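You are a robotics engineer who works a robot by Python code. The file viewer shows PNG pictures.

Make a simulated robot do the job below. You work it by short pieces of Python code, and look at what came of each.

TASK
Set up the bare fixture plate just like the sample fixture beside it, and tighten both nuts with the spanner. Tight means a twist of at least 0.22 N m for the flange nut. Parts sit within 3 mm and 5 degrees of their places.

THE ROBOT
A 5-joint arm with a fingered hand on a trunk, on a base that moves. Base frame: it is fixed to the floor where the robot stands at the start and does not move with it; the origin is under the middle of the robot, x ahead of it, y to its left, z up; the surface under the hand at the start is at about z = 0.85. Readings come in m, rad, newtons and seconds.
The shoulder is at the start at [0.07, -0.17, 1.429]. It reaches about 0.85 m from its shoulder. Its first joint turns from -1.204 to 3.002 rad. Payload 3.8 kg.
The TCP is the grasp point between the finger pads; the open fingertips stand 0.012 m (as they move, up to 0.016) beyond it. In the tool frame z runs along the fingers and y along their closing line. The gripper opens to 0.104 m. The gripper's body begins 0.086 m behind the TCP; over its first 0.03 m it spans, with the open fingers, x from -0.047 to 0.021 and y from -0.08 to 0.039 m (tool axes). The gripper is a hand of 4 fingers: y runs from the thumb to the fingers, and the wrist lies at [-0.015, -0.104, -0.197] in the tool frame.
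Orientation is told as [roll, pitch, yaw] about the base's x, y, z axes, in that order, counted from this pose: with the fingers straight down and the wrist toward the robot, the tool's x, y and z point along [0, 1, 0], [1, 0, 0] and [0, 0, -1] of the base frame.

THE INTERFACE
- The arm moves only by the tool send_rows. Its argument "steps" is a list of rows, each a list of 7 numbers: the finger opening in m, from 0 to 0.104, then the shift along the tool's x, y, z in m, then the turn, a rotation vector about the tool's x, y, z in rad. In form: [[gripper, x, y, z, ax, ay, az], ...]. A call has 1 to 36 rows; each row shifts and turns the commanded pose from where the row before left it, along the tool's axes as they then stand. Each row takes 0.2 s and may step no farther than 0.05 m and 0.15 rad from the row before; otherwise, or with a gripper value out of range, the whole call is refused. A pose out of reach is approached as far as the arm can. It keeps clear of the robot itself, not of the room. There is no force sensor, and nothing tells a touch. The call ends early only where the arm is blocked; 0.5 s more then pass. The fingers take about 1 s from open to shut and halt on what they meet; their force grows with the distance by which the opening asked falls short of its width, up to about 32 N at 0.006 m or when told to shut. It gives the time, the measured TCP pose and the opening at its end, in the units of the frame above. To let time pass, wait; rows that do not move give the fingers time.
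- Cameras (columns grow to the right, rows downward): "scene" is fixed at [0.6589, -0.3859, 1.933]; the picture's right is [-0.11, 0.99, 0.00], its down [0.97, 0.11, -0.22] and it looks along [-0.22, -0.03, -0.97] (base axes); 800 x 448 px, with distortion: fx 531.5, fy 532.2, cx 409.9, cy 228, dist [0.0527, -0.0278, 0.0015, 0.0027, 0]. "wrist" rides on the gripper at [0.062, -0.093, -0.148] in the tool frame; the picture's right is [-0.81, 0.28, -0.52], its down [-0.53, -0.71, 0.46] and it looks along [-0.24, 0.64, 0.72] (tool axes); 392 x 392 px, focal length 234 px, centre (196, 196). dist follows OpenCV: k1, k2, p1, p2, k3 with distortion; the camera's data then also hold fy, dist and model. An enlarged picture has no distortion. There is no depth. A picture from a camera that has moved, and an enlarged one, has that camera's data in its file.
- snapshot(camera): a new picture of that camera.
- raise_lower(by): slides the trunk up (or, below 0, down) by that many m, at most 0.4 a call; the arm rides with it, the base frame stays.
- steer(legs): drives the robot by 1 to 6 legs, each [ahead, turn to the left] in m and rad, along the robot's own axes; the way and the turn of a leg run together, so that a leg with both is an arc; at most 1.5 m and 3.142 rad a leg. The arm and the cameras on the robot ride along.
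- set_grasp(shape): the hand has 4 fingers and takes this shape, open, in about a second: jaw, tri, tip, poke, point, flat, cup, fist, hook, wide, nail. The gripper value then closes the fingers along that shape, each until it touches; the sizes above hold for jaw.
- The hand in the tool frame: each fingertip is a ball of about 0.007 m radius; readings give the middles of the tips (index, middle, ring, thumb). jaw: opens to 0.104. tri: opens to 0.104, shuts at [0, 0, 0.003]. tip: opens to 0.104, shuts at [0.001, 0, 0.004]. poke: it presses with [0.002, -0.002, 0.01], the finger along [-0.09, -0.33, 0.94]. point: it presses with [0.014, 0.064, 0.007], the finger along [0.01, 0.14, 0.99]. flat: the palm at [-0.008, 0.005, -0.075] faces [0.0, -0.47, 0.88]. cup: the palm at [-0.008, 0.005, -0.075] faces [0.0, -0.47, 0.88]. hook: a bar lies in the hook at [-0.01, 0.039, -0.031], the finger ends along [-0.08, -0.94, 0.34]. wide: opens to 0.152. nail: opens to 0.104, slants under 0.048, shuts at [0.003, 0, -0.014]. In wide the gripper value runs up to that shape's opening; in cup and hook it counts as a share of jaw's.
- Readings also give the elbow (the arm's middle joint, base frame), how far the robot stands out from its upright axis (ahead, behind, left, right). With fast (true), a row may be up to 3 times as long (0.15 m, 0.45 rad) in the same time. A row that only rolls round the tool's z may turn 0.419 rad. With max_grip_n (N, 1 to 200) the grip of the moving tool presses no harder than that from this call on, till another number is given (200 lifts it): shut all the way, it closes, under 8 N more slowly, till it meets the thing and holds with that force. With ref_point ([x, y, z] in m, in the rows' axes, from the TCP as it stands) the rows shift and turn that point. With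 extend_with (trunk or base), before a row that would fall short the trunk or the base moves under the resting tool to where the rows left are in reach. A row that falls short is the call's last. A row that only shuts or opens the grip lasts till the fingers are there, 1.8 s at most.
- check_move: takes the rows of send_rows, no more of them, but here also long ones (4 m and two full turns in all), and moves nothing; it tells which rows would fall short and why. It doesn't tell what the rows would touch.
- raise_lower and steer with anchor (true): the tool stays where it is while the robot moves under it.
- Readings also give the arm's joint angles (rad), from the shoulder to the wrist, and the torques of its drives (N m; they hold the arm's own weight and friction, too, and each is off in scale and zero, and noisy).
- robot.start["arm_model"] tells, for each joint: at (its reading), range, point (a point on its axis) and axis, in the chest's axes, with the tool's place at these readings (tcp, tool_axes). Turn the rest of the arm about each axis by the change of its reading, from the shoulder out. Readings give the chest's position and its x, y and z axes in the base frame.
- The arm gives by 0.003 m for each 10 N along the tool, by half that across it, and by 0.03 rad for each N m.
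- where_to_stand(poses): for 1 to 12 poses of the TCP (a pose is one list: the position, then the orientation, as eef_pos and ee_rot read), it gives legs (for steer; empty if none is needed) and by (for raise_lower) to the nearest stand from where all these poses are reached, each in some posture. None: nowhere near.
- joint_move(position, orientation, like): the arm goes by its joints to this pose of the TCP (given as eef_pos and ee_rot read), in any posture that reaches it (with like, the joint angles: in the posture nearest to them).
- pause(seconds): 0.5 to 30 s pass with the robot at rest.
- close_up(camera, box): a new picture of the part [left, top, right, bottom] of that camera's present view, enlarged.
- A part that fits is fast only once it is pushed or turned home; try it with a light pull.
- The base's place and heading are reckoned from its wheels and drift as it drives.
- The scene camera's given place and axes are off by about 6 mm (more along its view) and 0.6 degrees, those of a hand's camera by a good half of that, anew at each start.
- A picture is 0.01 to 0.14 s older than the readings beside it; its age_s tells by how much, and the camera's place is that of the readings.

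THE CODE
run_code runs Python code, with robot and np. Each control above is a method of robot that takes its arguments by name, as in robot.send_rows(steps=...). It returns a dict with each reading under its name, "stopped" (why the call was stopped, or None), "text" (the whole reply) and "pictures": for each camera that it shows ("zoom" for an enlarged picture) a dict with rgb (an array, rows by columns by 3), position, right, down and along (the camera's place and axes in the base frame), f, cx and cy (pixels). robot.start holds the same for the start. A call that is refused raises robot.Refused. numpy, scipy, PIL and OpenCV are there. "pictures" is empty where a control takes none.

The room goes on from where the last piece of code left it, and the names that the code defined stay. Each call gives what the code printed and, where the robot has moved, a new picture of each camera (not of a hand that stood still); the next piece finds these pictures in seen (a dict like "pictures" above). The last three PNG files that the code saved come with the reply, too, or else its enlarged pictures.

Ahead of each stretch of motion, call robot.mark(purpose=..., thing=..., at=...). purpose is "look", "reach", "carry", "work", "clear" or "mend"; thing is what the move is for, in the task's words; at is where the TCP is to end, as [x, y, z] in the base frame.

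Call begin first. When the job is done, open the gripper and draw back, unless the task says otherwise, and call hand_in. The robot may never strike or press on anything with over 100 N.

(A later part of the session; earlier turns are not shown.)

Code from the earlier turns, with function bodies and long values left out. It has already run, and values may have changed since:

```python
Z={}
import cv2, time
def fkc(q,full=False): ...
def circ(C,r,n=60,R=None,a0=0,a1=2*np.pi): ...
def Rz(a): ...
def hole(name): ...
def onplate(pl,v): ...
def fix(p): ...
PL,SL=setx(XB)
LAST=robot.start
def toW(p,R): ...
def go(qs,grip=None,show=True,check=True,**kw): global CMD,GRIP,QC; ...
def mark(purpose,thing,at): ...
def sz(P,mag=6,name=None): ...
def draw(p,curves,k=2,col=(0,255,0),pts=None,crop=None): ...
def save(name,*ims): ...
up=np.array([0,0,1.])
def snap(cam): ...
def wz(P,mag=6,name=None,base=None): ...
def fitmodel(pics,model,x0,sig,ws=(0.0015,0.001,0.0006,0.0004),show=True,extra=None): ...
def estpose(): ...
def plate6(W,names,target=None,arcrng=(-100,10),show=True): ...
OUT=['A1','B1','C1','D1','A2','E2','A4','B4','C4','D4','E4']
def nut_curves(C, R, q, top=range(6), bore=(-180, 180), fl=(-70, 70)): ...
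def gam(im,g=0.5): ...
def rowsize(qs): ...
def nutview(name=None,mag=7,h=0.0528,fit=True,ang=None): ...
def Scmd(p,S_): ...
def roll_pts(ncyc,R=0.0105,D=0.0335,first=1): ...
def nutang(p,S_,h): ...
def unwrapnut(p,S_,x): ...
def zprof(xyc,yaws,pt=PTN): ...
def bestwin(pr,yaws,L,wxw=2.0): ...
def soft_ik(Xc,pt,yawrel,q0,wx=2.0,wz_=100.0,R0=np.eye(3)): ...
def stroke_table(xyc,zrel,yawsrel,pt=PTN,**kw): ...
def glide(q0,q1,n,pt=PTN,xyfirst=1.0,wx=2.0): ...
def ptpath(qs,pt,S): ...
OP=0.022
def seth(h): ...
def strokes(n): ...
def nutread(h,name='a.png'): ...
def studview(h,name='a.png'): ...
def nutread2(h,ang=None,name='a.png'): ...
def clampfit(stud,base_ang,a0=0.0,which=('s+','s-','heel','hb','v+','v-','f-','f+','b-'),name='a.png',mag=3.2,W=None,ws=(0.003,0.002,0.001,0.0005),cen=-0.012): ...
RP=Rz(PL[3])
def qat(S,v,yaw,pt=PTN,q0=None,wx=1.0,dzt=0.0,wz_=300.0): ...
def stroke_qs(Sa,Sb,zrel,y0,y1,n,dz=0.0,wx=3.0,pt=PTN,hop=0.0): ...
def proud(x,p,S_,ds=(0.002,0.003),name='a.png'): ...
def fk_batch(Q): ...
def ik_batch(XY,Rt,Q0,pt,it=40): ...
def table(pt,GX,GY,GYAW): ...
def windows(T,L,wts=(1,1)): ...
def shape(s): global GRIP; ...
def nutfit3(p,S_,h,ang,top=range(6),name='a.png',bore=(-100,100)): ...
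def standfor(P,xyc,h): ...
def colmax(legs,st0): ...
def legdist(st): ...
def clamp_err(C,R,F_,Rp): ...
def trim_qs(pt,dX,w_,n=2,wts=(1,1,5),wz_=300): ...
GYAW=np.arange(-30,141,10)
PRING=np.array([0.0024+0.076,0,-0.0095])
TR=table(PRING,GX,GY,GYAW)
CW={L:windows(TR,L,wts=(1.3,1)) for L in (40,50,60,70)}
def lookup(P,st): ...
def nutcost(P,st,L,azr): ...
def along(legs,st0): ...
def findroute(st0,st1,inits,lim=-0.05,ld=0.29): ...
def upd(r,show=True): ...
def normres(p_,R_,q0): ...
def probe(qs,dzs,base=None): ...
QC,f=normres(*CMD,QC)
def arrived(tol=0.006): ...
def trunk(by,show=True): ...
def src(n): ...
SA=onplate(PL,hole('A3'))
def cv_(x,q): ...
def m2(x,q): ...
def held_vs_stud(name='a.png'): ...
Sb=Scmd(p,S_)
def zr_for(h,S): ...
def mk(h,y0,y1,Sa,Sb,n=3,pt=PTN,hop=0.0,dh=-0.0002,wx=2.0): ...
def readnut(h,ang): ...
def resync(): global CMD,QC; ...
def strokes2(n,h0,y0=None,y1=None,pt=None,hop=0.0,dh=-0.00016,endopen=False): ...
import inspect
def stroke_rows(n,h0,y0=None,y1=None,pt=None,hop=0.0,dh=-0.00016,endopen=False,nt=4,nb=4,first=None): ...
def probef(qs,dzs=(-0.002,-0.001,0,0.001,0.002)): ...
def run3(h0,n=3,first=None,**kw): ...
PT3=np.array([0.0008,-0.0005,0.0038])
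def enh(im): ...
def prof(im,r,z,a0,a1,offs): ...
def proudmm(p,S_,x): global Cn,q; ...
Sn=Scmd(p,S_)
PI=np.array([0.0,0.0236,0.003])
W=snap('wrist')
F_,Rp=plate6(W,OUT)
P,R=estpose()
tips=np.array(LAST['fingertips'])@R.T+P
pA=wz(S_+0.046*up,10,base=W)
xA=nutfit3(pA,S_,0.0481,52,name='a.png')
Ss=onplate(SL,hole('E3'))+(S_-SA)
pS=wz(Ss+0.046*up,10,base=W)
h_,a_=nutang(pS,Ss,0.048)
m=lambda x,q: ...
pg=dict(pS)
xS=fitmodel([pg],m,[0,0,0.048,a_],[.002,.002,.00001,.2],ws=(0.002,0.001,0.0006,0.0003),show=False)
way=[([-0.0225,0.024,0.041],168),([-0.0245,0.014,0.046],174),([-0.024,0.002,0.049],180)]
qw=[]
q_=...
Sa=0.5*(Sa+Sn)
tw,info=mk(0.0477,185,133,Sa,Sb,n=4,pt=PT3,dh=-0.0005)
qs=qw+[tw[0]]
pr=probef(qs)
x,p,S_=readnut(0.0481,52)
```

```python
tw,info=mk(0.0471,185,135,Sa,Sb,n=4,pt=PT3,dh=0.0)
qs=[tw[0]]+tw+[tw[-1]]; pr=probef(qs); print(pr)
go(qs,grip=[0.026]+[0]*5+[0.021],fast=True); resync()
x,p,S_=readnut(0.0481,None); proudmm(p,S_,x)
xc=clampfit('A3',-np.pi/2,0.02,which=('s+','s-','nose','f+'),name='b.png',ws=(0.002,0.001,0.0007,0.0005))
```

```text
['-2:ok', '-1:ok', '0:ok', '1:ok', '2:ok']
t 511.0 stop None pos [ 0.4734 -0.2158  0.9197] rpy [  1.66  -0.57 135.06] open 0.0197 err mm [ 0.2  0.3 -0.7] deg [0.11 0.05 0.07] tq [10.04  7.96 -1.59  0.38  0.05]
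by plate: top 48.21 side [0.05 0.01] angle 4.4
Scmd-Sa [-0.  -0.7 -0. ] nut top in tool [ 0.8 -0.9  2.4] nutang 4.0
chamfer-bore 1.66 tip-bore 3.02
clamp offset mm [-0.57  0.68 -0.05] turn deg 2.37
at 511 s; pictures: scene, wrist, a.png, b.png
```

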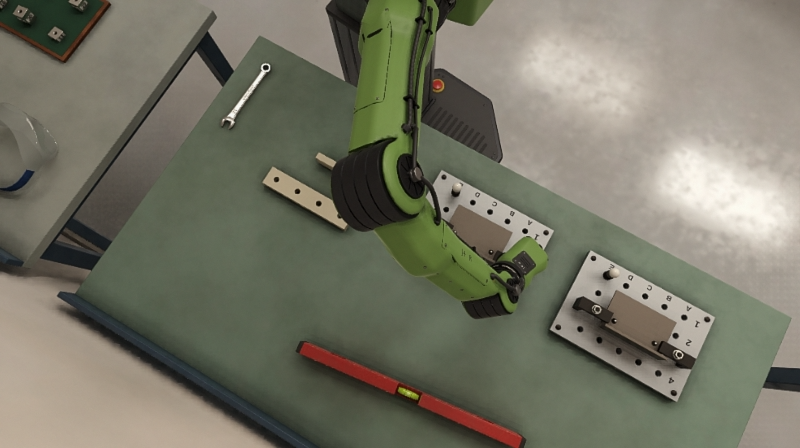

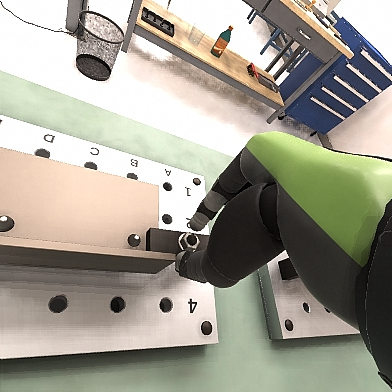

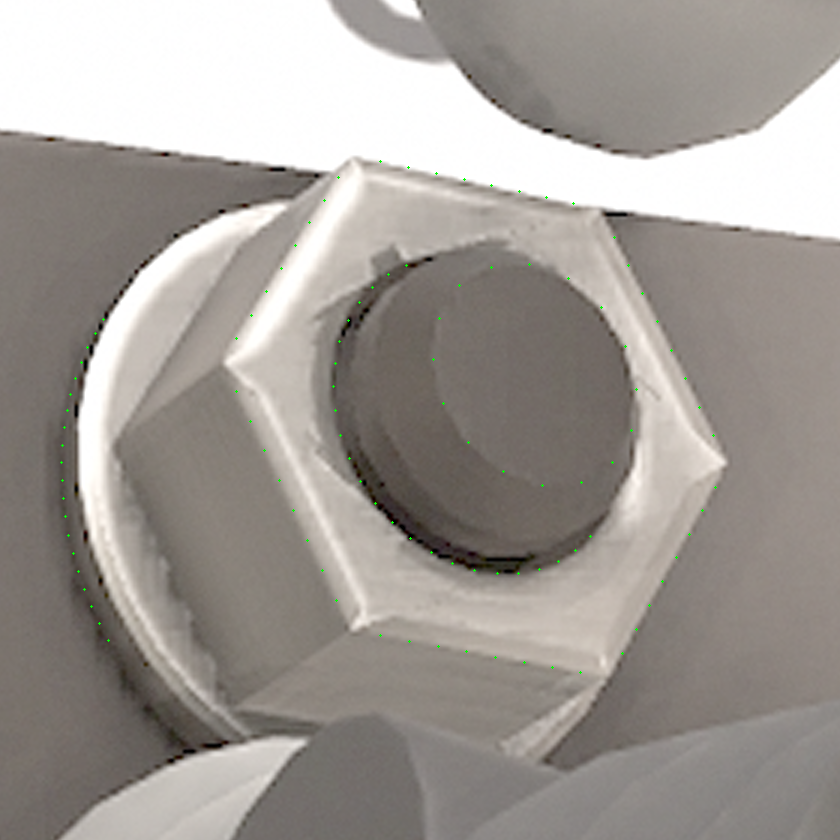

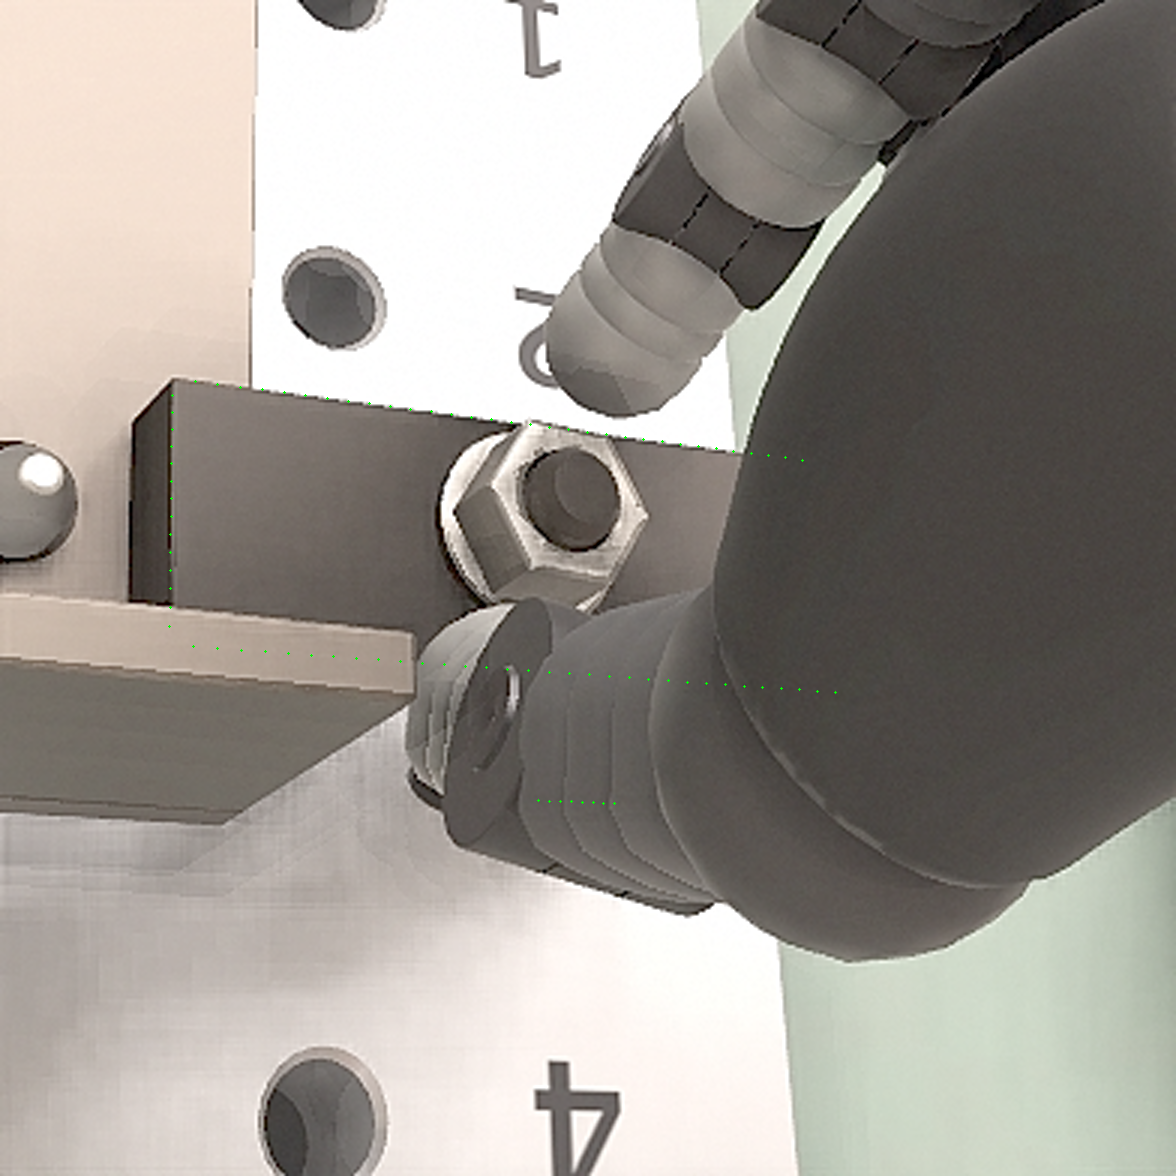

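```python
Sb=0.5*(Sb+Scmd(p,S_))
bk=mk(0.0473,190,135,Sa,Sb,n=4,pt=PT3,dh=0.0,hop=0.002)[0][::-1]
tw,info=mk(0.0473,190,135,Sa,Sb,n=4,pt=PT3,dh=-0.0002); print(info.round(1),tw[0].round(2))
qs=bk[1:]+tw+[tw[-1]]; pr=probef(qs); print(pr); assert all('ok' in s for s in pr[1:4])
go(qs,grip=[OP]*4+[0]*5+[0.021],fast=True); resync()
x,p,S_=readnut(0.0481,None); proudmm(p,S_,x)
xc=clampfit('A3',-np.pi/2,0.04,which=('s-','nose'),name='b.png',ws=(0.002,0.001,0.0007,0.0005))
```

```text
[[190.   -2.7  -1.9  -0. ]
 [180.4  -0.   -0.   -0. ]
 [162.5   1.7  -2.1   0. ]
 [144.6   0.3  -0.9   0. ]
 [135.   -0.5   1.8  -0. ]] [-1.08  2.51  1.41  1.21  0.4 ]
['-2:ok', '-1:ok', '0:ok', '1:ok', '2:ok']
t 514.5 stop None pos [ 0.474  -0.2159  0.9206] rpy [  1.43  -0.52 135.01] open 0.0216 err mm [0.5 0.2 0. ] deg [ 0.26 -0.19  0.01] tq [10.03  8.03 -1.47  0.39  0.03]
by plate: top 48.16 side [0.12 0.03] angle 56.5
Scmd-Sa [-1.1 -0.7 -0.2] nut top in tool [ 1.4 -0.2  2.9] nutang 56.0
chamfer-bore 1.68 tip-bore 3.04
clamp offset mm [-0.52 -0.03  0.02] turn deg 4.01
at 514 s; pictures: scene, wrist, a.png, b.png
```

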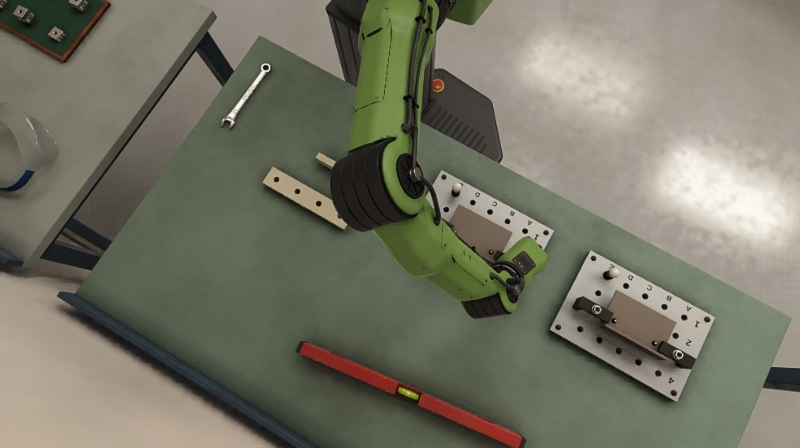

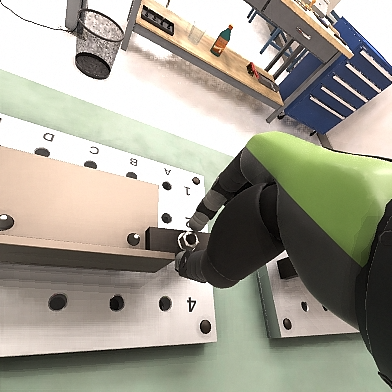

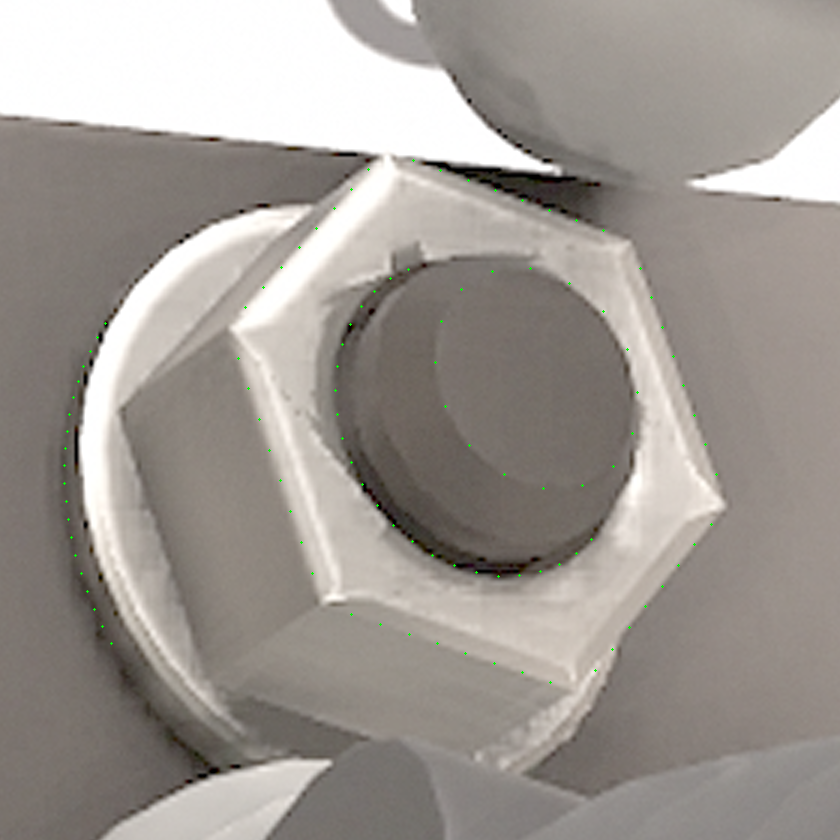

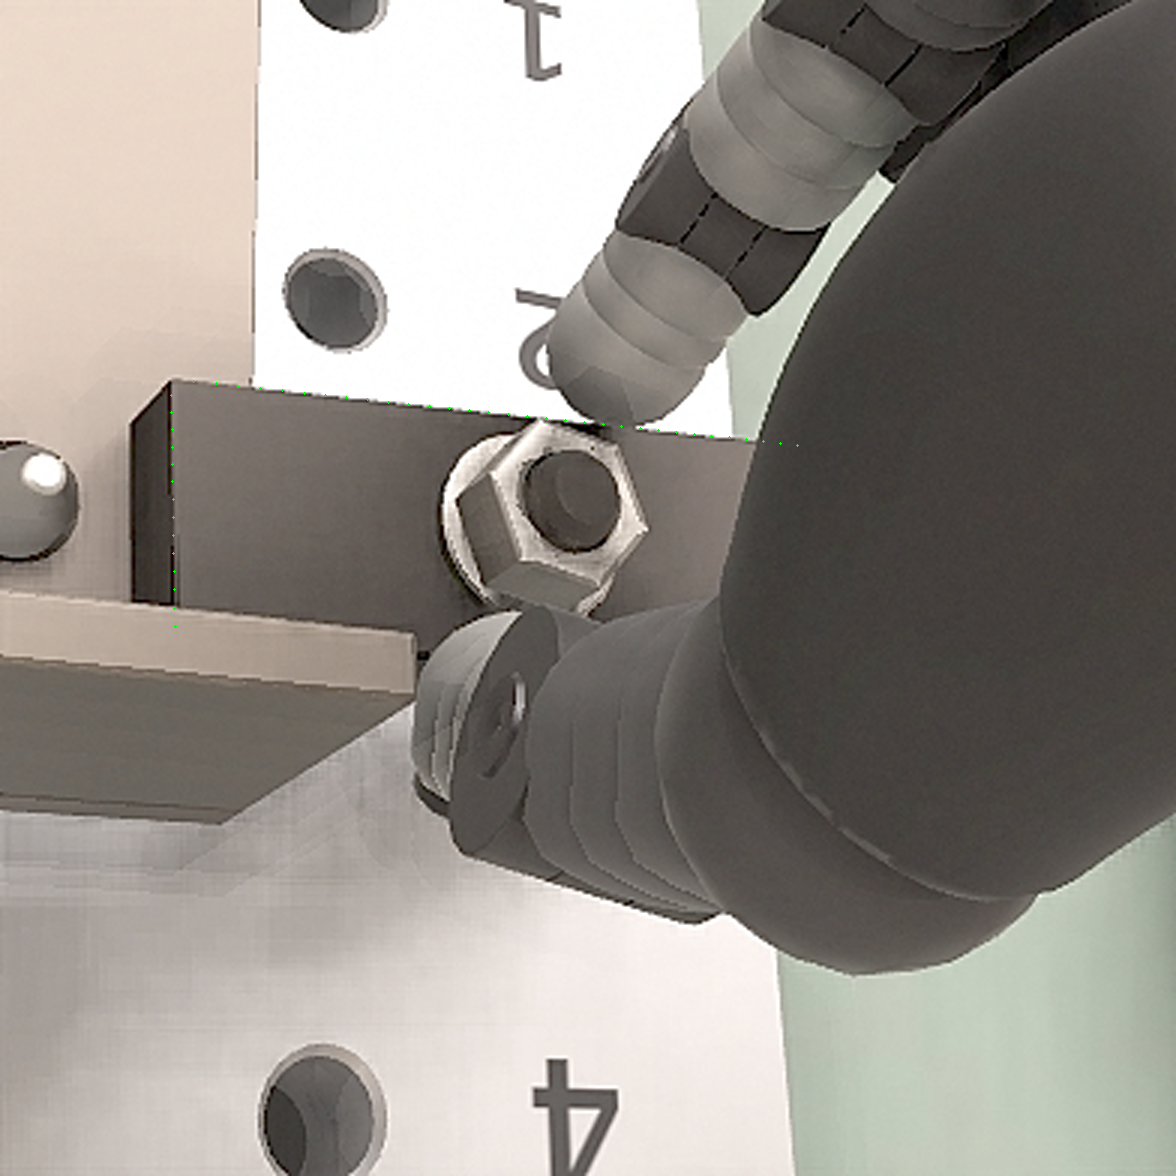

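```python
mark('mend','clamp at A3',[0.495,-0.17,0.912])
NUTA=56.5
bk=mk(0.0473,165,135,Sa,Sb,n=3,pt=PT3,dh=0.0,hop=0.002)[0][::-1]
way=[([-0.0245,0.006,0.048],166),([-0.0255,0.016,0.044],167),([-0.0255,0.023,0.040],167),([-0.0245,0.0245,0.037],167)]
qw=[];q_=bk[2]
for v_,y_ in way:
    q_,w_,d_=qat(Sn,v_,y_,pt=PI,q0=q_,wx=1.0); qw.append(q_); Pq,Rq=toW(*fkc(q_)); print(w_.round(1),'thumb',(RP.T@(Pq+Rq@[0,-0.025,0.003]-Sn)*1e3).round(1))
qs=bk[1:3]+[bk[2]]+qw; pr=probef(qs); print(pr,rowsize(qs)); assert all('ok' in s for s in pr[1:4])
go(qs,grip=[OP,OP]+[0.034]*5,fast=True); resync()
def heelstate(a0):
    W=snap('wrist'); F_,Rp=plate6(W,OUT,show=False); S_=F_('A3'); P,R=estpose(); tips=np.array(LAST['fingertips'])@R.T+P; print('index',((tips-S_)@Rp*1e3)[0].round(1),LAST['fingertips'][0])
    xc=clampfit('A3',-np.pi/2,a0,which=('s+','s-','nose','heel','hb','v+','f+'),name='b.png',ws=(0.002,0.001,0.0007,0.0005),W=W)
    pA=wz(S_+0.046*up,10,base=W); xA=nutfit3(pA,S_,0.0481,NUTA,name='a.png'); return xc,xA
xc,xA=heelstate(0.06)
```

```text
[ 4.4 -0.9  0. ] thumb [23.3 13.8 51.7]
[ 7.4 -1.  -0. ] thumb [21.9 24.6 50.3]
[ 9.6 -1.  -0. ] thumb [21.7 31.5 48.1]
[10.2 -0.9 -0. ] thumb [22.6 33.  45.6]
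['-2:ok', '-1:ok', '0:ok', '1:ok', '2:ok'] (np.float64(0.0108), np.float64(0.216))
t 516.5 stop None pos [ 0.4836 -0.1892  0.9139] rpy [ -0.8   10.31 166.92] open 0.0335 err mm [ 0.4 -0.2 -0.3] deg [-0.13 -0.09 -0.02] tq [13.41  4.52 -2.34  0.34  0.01]
index [-23.9  25.7  35.4] [0.0, 0.0239, 0.0048]
clamp offset mm [-0.29 -0.33 -0.46] turn deg 3.74
by plate: top 48.28 side [0. 0.] angle 56.0
at 516 s; pictures: scene, wrist, b.png, a.png
```

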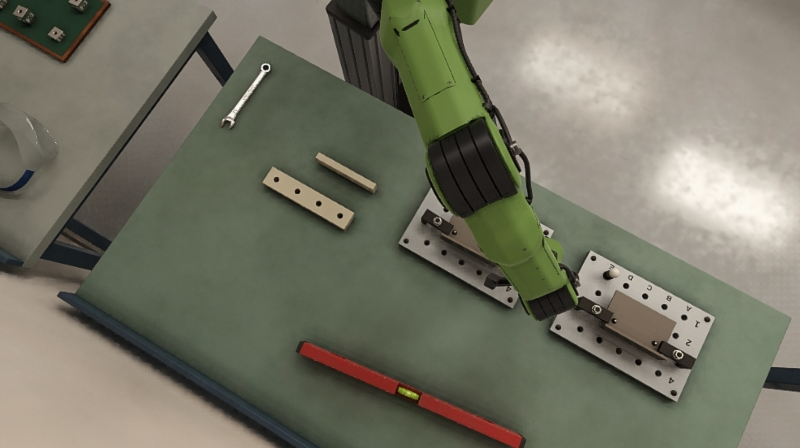

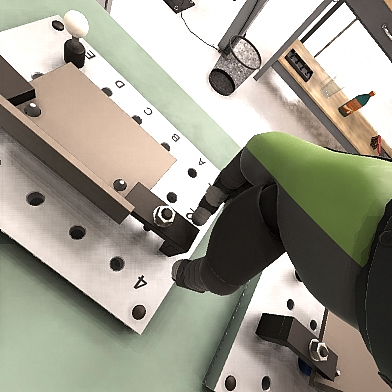

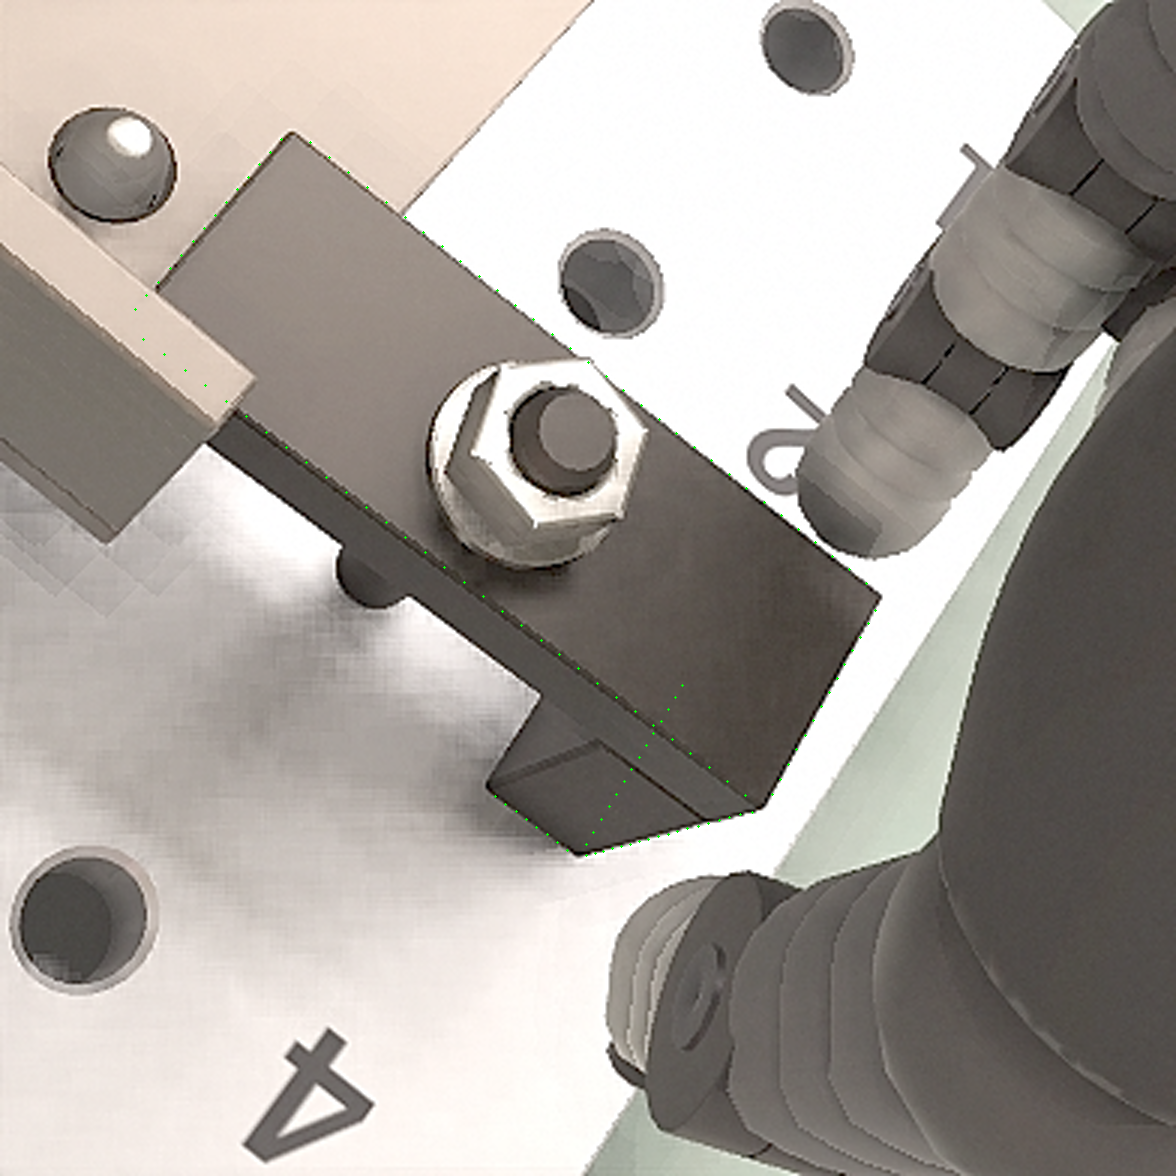

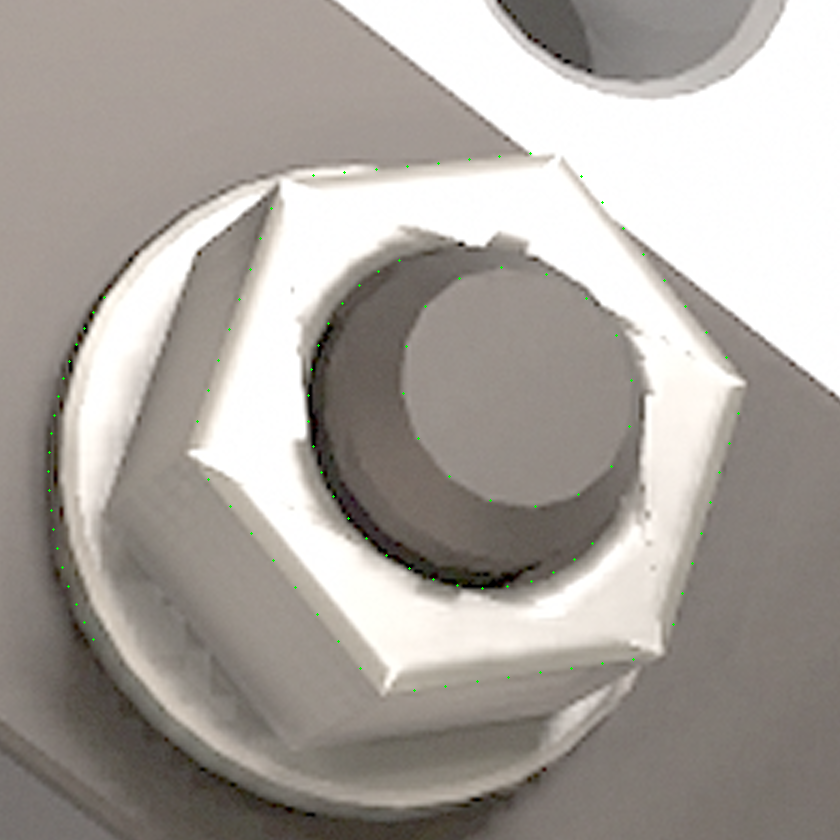

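```python
tq0=np.array(LAST['joint torques'])
go(trim_qs(PI,RP@np.array([0.0066,0,0]),np.zeros(3),n=3),0.034); resync()
xc,xA=heelstate(0.02); print(np.array(LAST['joint torques'])-tq0)
```

```text
trim: left over deg [-0.54  0.05  0.  ] mm [ 0.  0. -0.]
t 517.4 stop None pos [ 0.4893 -0.1915  0.9149] rpy [ -0.74   9.57 166.86] open 0.034 err mm [-0.2  0.1  0.8] deg [-0.09  0.08 -0.07] tq [12.51  4.4  -2.94  0.42  0.02]
index [-17.5  24.5  36.2] [0.0006, 0.0241, 0.0043]
clamp offset mm [-0.26  0.46 -0.47] turn deg 2.51
by plate: top 48.12 side [0.07 0.1 ] angle 56.1
[-0.9  -0.12  0.14 -0.6  -0.01  0.08  0.01]
at 517 s; pictures: scene, wrist, b.png, a.png
```

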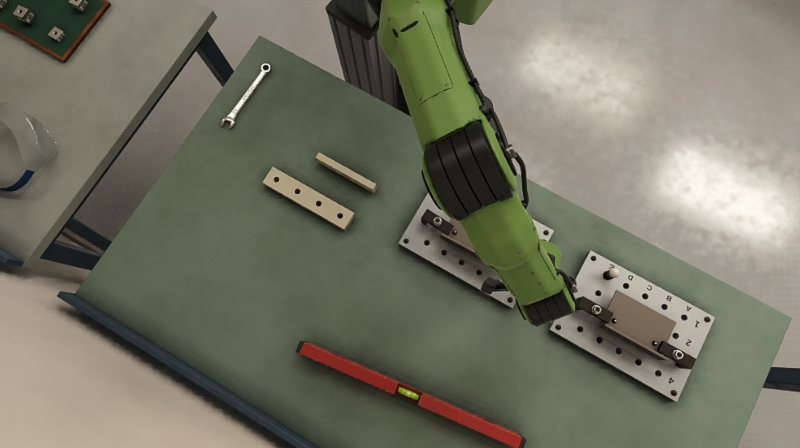

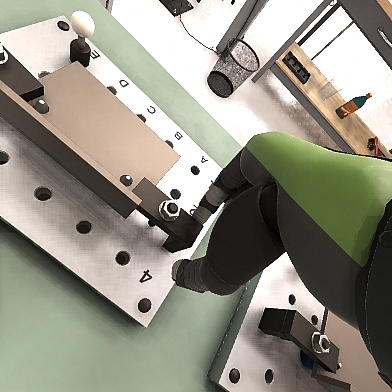

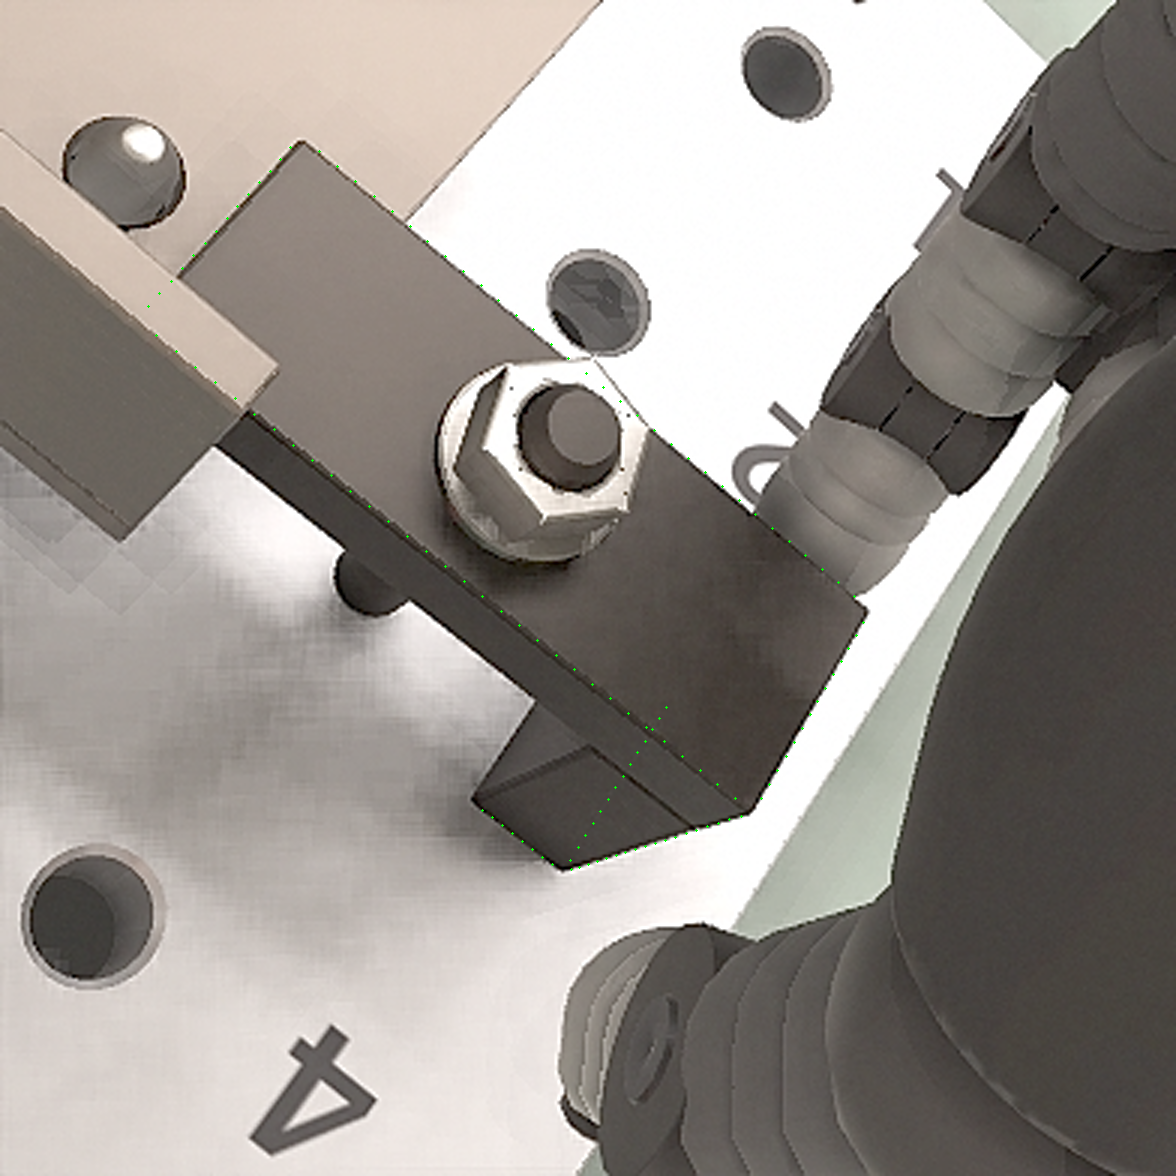

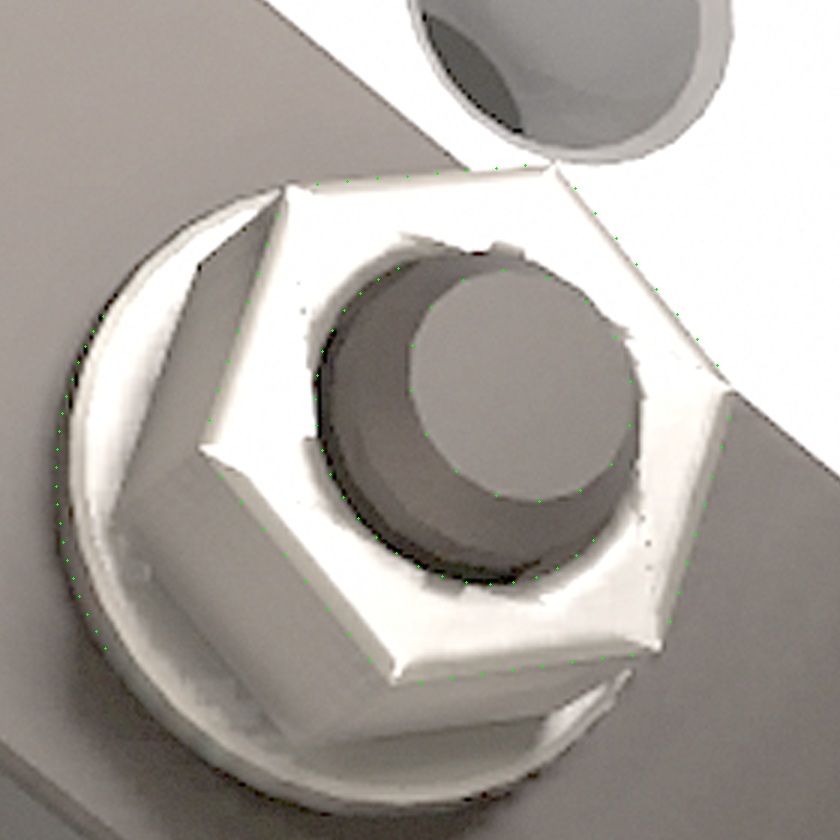

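```python
go(trim_qs(PI,RP@np.array([0.0012,0,0]),np.zeros(3),n=1),0.034); resync()
xc,xA=heelstate(0.01)
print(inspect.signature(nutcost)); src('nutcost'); print(type(TR),type(CW),PRING)
save('c.png',cv2.resize(Z['sp']['rgb'],None,fx=1.5,fy=1.5,interpolation=cv2.INTER_CUBIC))
```

```text
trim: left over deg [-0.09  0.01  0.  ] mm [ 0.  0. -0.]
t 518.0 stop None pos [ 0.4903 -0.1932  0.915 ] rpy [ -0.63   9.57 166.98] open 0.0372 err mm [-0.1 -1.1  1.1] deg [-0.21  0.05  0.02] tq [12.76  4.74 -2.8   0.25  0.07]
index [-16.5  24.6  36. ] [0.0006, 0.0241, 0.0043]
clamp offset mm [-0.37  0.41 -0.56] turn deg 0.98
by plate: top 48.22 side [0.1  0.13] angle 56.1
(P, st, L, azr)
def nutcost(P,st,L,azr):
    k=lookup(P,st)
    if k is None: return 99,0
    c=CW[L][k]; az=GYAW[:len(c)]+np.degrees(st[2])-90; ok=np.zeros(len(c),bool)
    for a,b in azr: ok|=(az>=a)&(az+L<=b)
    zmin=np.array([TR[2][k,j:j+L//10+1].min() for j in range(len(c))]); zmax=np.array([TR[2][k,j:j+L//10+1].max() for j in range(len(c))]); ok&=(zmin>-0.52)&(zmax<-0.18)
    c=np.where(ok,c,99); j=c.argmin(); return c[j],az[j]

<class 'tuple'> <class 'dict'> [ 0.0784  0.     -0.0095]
at 518 s; pictures: scene, wrist, b.png, a.png, c.png
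```

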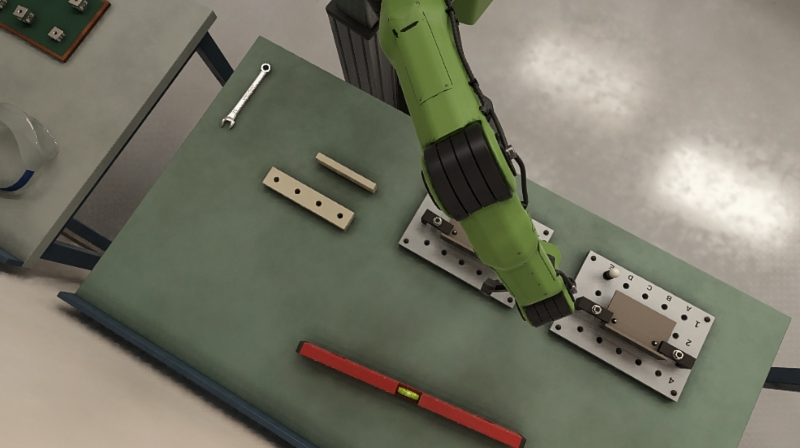

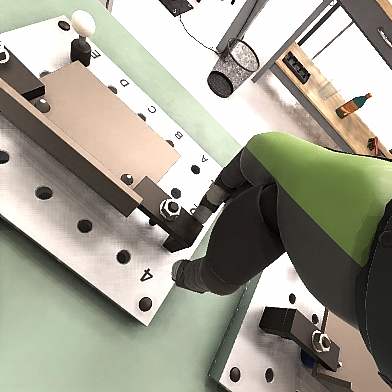

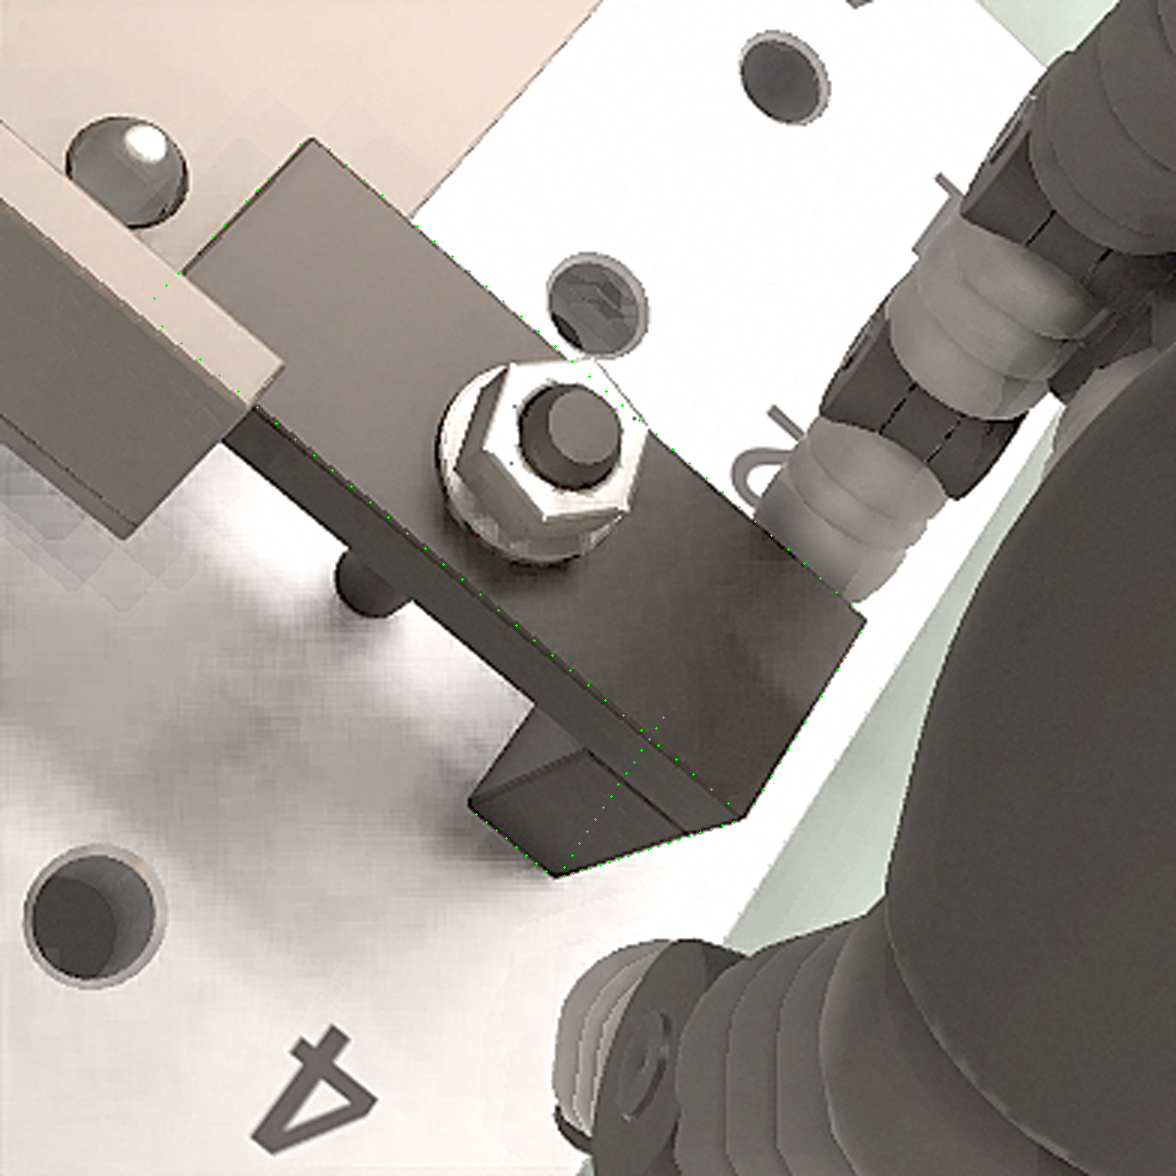

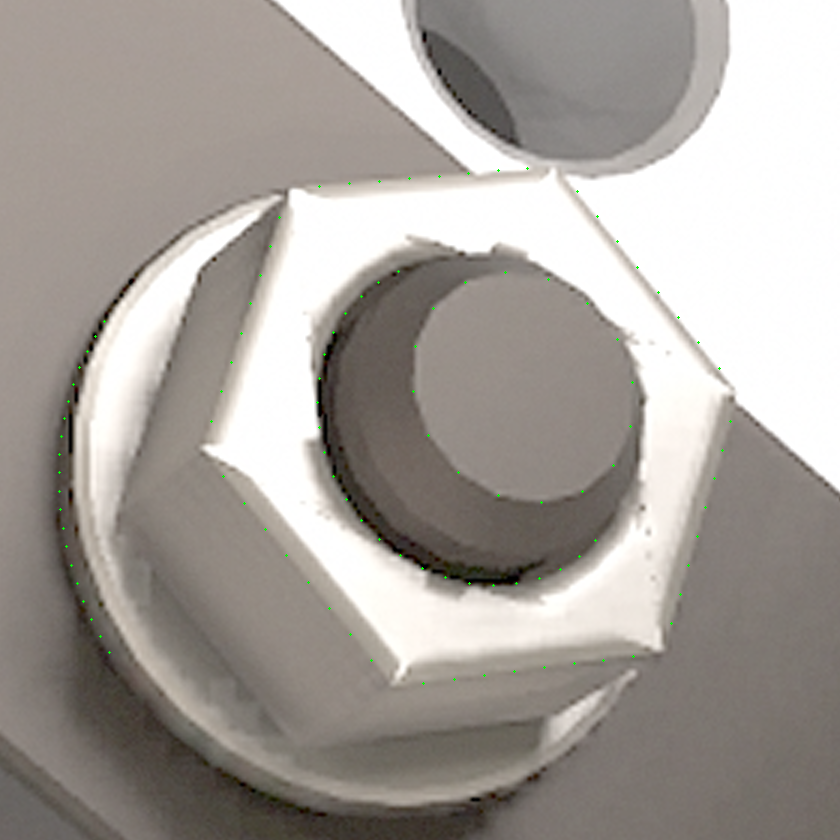

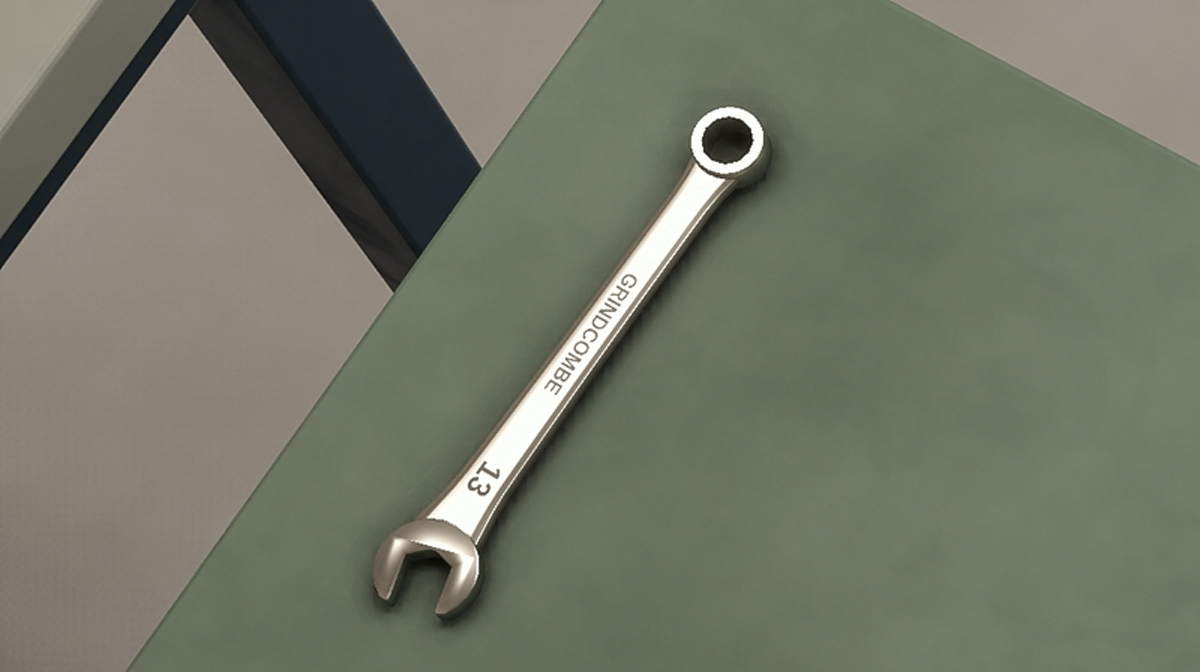

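```python
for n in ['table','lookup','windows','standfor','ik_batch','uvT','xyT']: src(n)
print(GYAW,[np.shape(t) for t in TR],CW.keys())
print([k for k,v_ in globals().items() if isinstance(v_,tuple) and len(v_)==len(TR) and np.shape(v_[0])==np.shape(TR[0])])
pr_=sz([0.0865,-0.773,0.856],16); po_=sz([0.228,-0.834,0.856],16)
save('a.png',pr_['rgb'][:,200:600],po_['rgb'][:,150:650])
```

```text
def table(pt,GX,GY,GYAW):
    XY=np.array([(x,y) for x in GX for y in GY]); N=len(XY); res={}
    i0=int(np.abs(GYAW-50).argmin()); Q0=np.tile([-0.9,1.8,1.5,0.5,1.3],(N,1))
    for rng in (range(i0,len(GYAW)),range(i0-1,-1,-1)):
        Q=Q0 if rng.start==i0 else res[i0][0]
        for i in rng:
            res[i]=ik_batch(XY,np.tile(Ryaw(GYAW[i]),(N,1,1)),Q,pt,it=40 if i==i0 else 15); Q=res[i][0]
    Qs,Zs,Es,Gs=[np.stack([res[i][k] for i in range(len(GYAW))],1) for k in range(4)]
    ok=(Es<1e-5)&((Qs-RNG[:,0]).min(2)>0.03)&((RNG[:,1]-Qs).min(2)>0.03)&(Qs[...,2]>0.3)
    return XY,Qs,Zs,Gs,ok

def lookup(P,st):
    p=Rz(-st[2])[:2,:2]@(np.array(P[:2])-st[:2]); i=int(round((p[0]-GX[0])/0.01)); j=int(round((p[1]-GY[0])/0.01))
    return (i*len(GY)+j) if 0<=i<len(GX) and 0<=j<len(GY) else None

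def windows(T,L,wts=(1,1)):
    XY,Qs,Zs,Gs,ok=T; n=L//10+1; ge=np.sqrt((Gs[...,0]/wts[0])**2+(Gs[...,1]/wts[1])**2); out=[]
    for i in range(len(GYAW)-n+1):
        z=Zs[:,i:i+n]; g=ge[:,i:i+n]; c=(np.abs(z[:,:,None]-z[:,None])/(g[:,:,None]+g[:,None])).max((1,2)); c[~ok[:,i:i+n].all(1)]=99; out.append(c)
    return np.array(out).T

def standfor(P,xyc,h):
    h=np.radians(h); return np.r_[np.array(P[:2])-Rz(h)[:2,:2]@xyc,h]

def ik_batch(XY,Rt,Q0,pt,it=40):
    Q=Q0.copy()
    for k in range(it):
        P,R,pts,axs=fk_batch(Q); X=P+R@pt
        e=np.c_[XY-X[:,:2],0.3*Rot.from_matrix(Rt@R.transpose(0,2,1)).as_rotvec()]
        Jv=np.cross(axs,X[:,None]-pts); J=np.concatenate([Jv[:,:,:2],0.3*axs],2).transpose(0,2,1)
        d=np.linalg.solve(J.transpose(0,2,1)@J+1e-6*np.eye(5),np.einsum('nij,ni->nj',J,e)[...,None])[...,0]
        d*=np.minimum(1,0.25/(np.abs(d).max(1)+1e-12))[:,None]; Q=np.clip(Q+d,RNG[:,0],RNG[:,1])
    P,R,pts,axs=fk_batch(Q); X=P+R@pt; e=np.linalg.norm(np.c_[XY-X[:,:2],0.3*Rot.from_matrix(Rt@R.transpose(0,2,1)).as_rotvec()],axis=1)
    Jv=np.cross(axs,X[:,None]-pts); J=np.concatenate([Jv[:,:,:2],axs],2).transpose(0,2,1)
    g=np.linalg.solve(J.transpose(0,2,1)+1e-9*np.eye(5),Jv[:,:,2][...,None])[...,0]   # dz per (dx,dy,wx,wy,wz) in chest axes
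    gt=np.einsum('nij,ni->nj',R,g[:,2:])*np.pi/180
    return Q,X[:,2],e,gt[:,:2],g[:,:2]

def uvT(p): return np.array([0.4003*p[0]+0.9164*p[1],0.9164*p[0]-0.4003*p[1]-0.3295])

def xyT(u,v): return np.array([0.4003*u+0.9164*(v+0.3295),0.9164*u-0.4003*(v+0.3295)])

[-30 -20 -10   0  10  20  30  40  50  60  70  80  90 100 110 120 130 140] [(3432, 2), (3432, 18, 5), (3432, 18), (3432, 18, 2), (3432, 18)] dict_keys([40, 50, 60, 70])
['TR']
at 518 s; pictures: a.png
```

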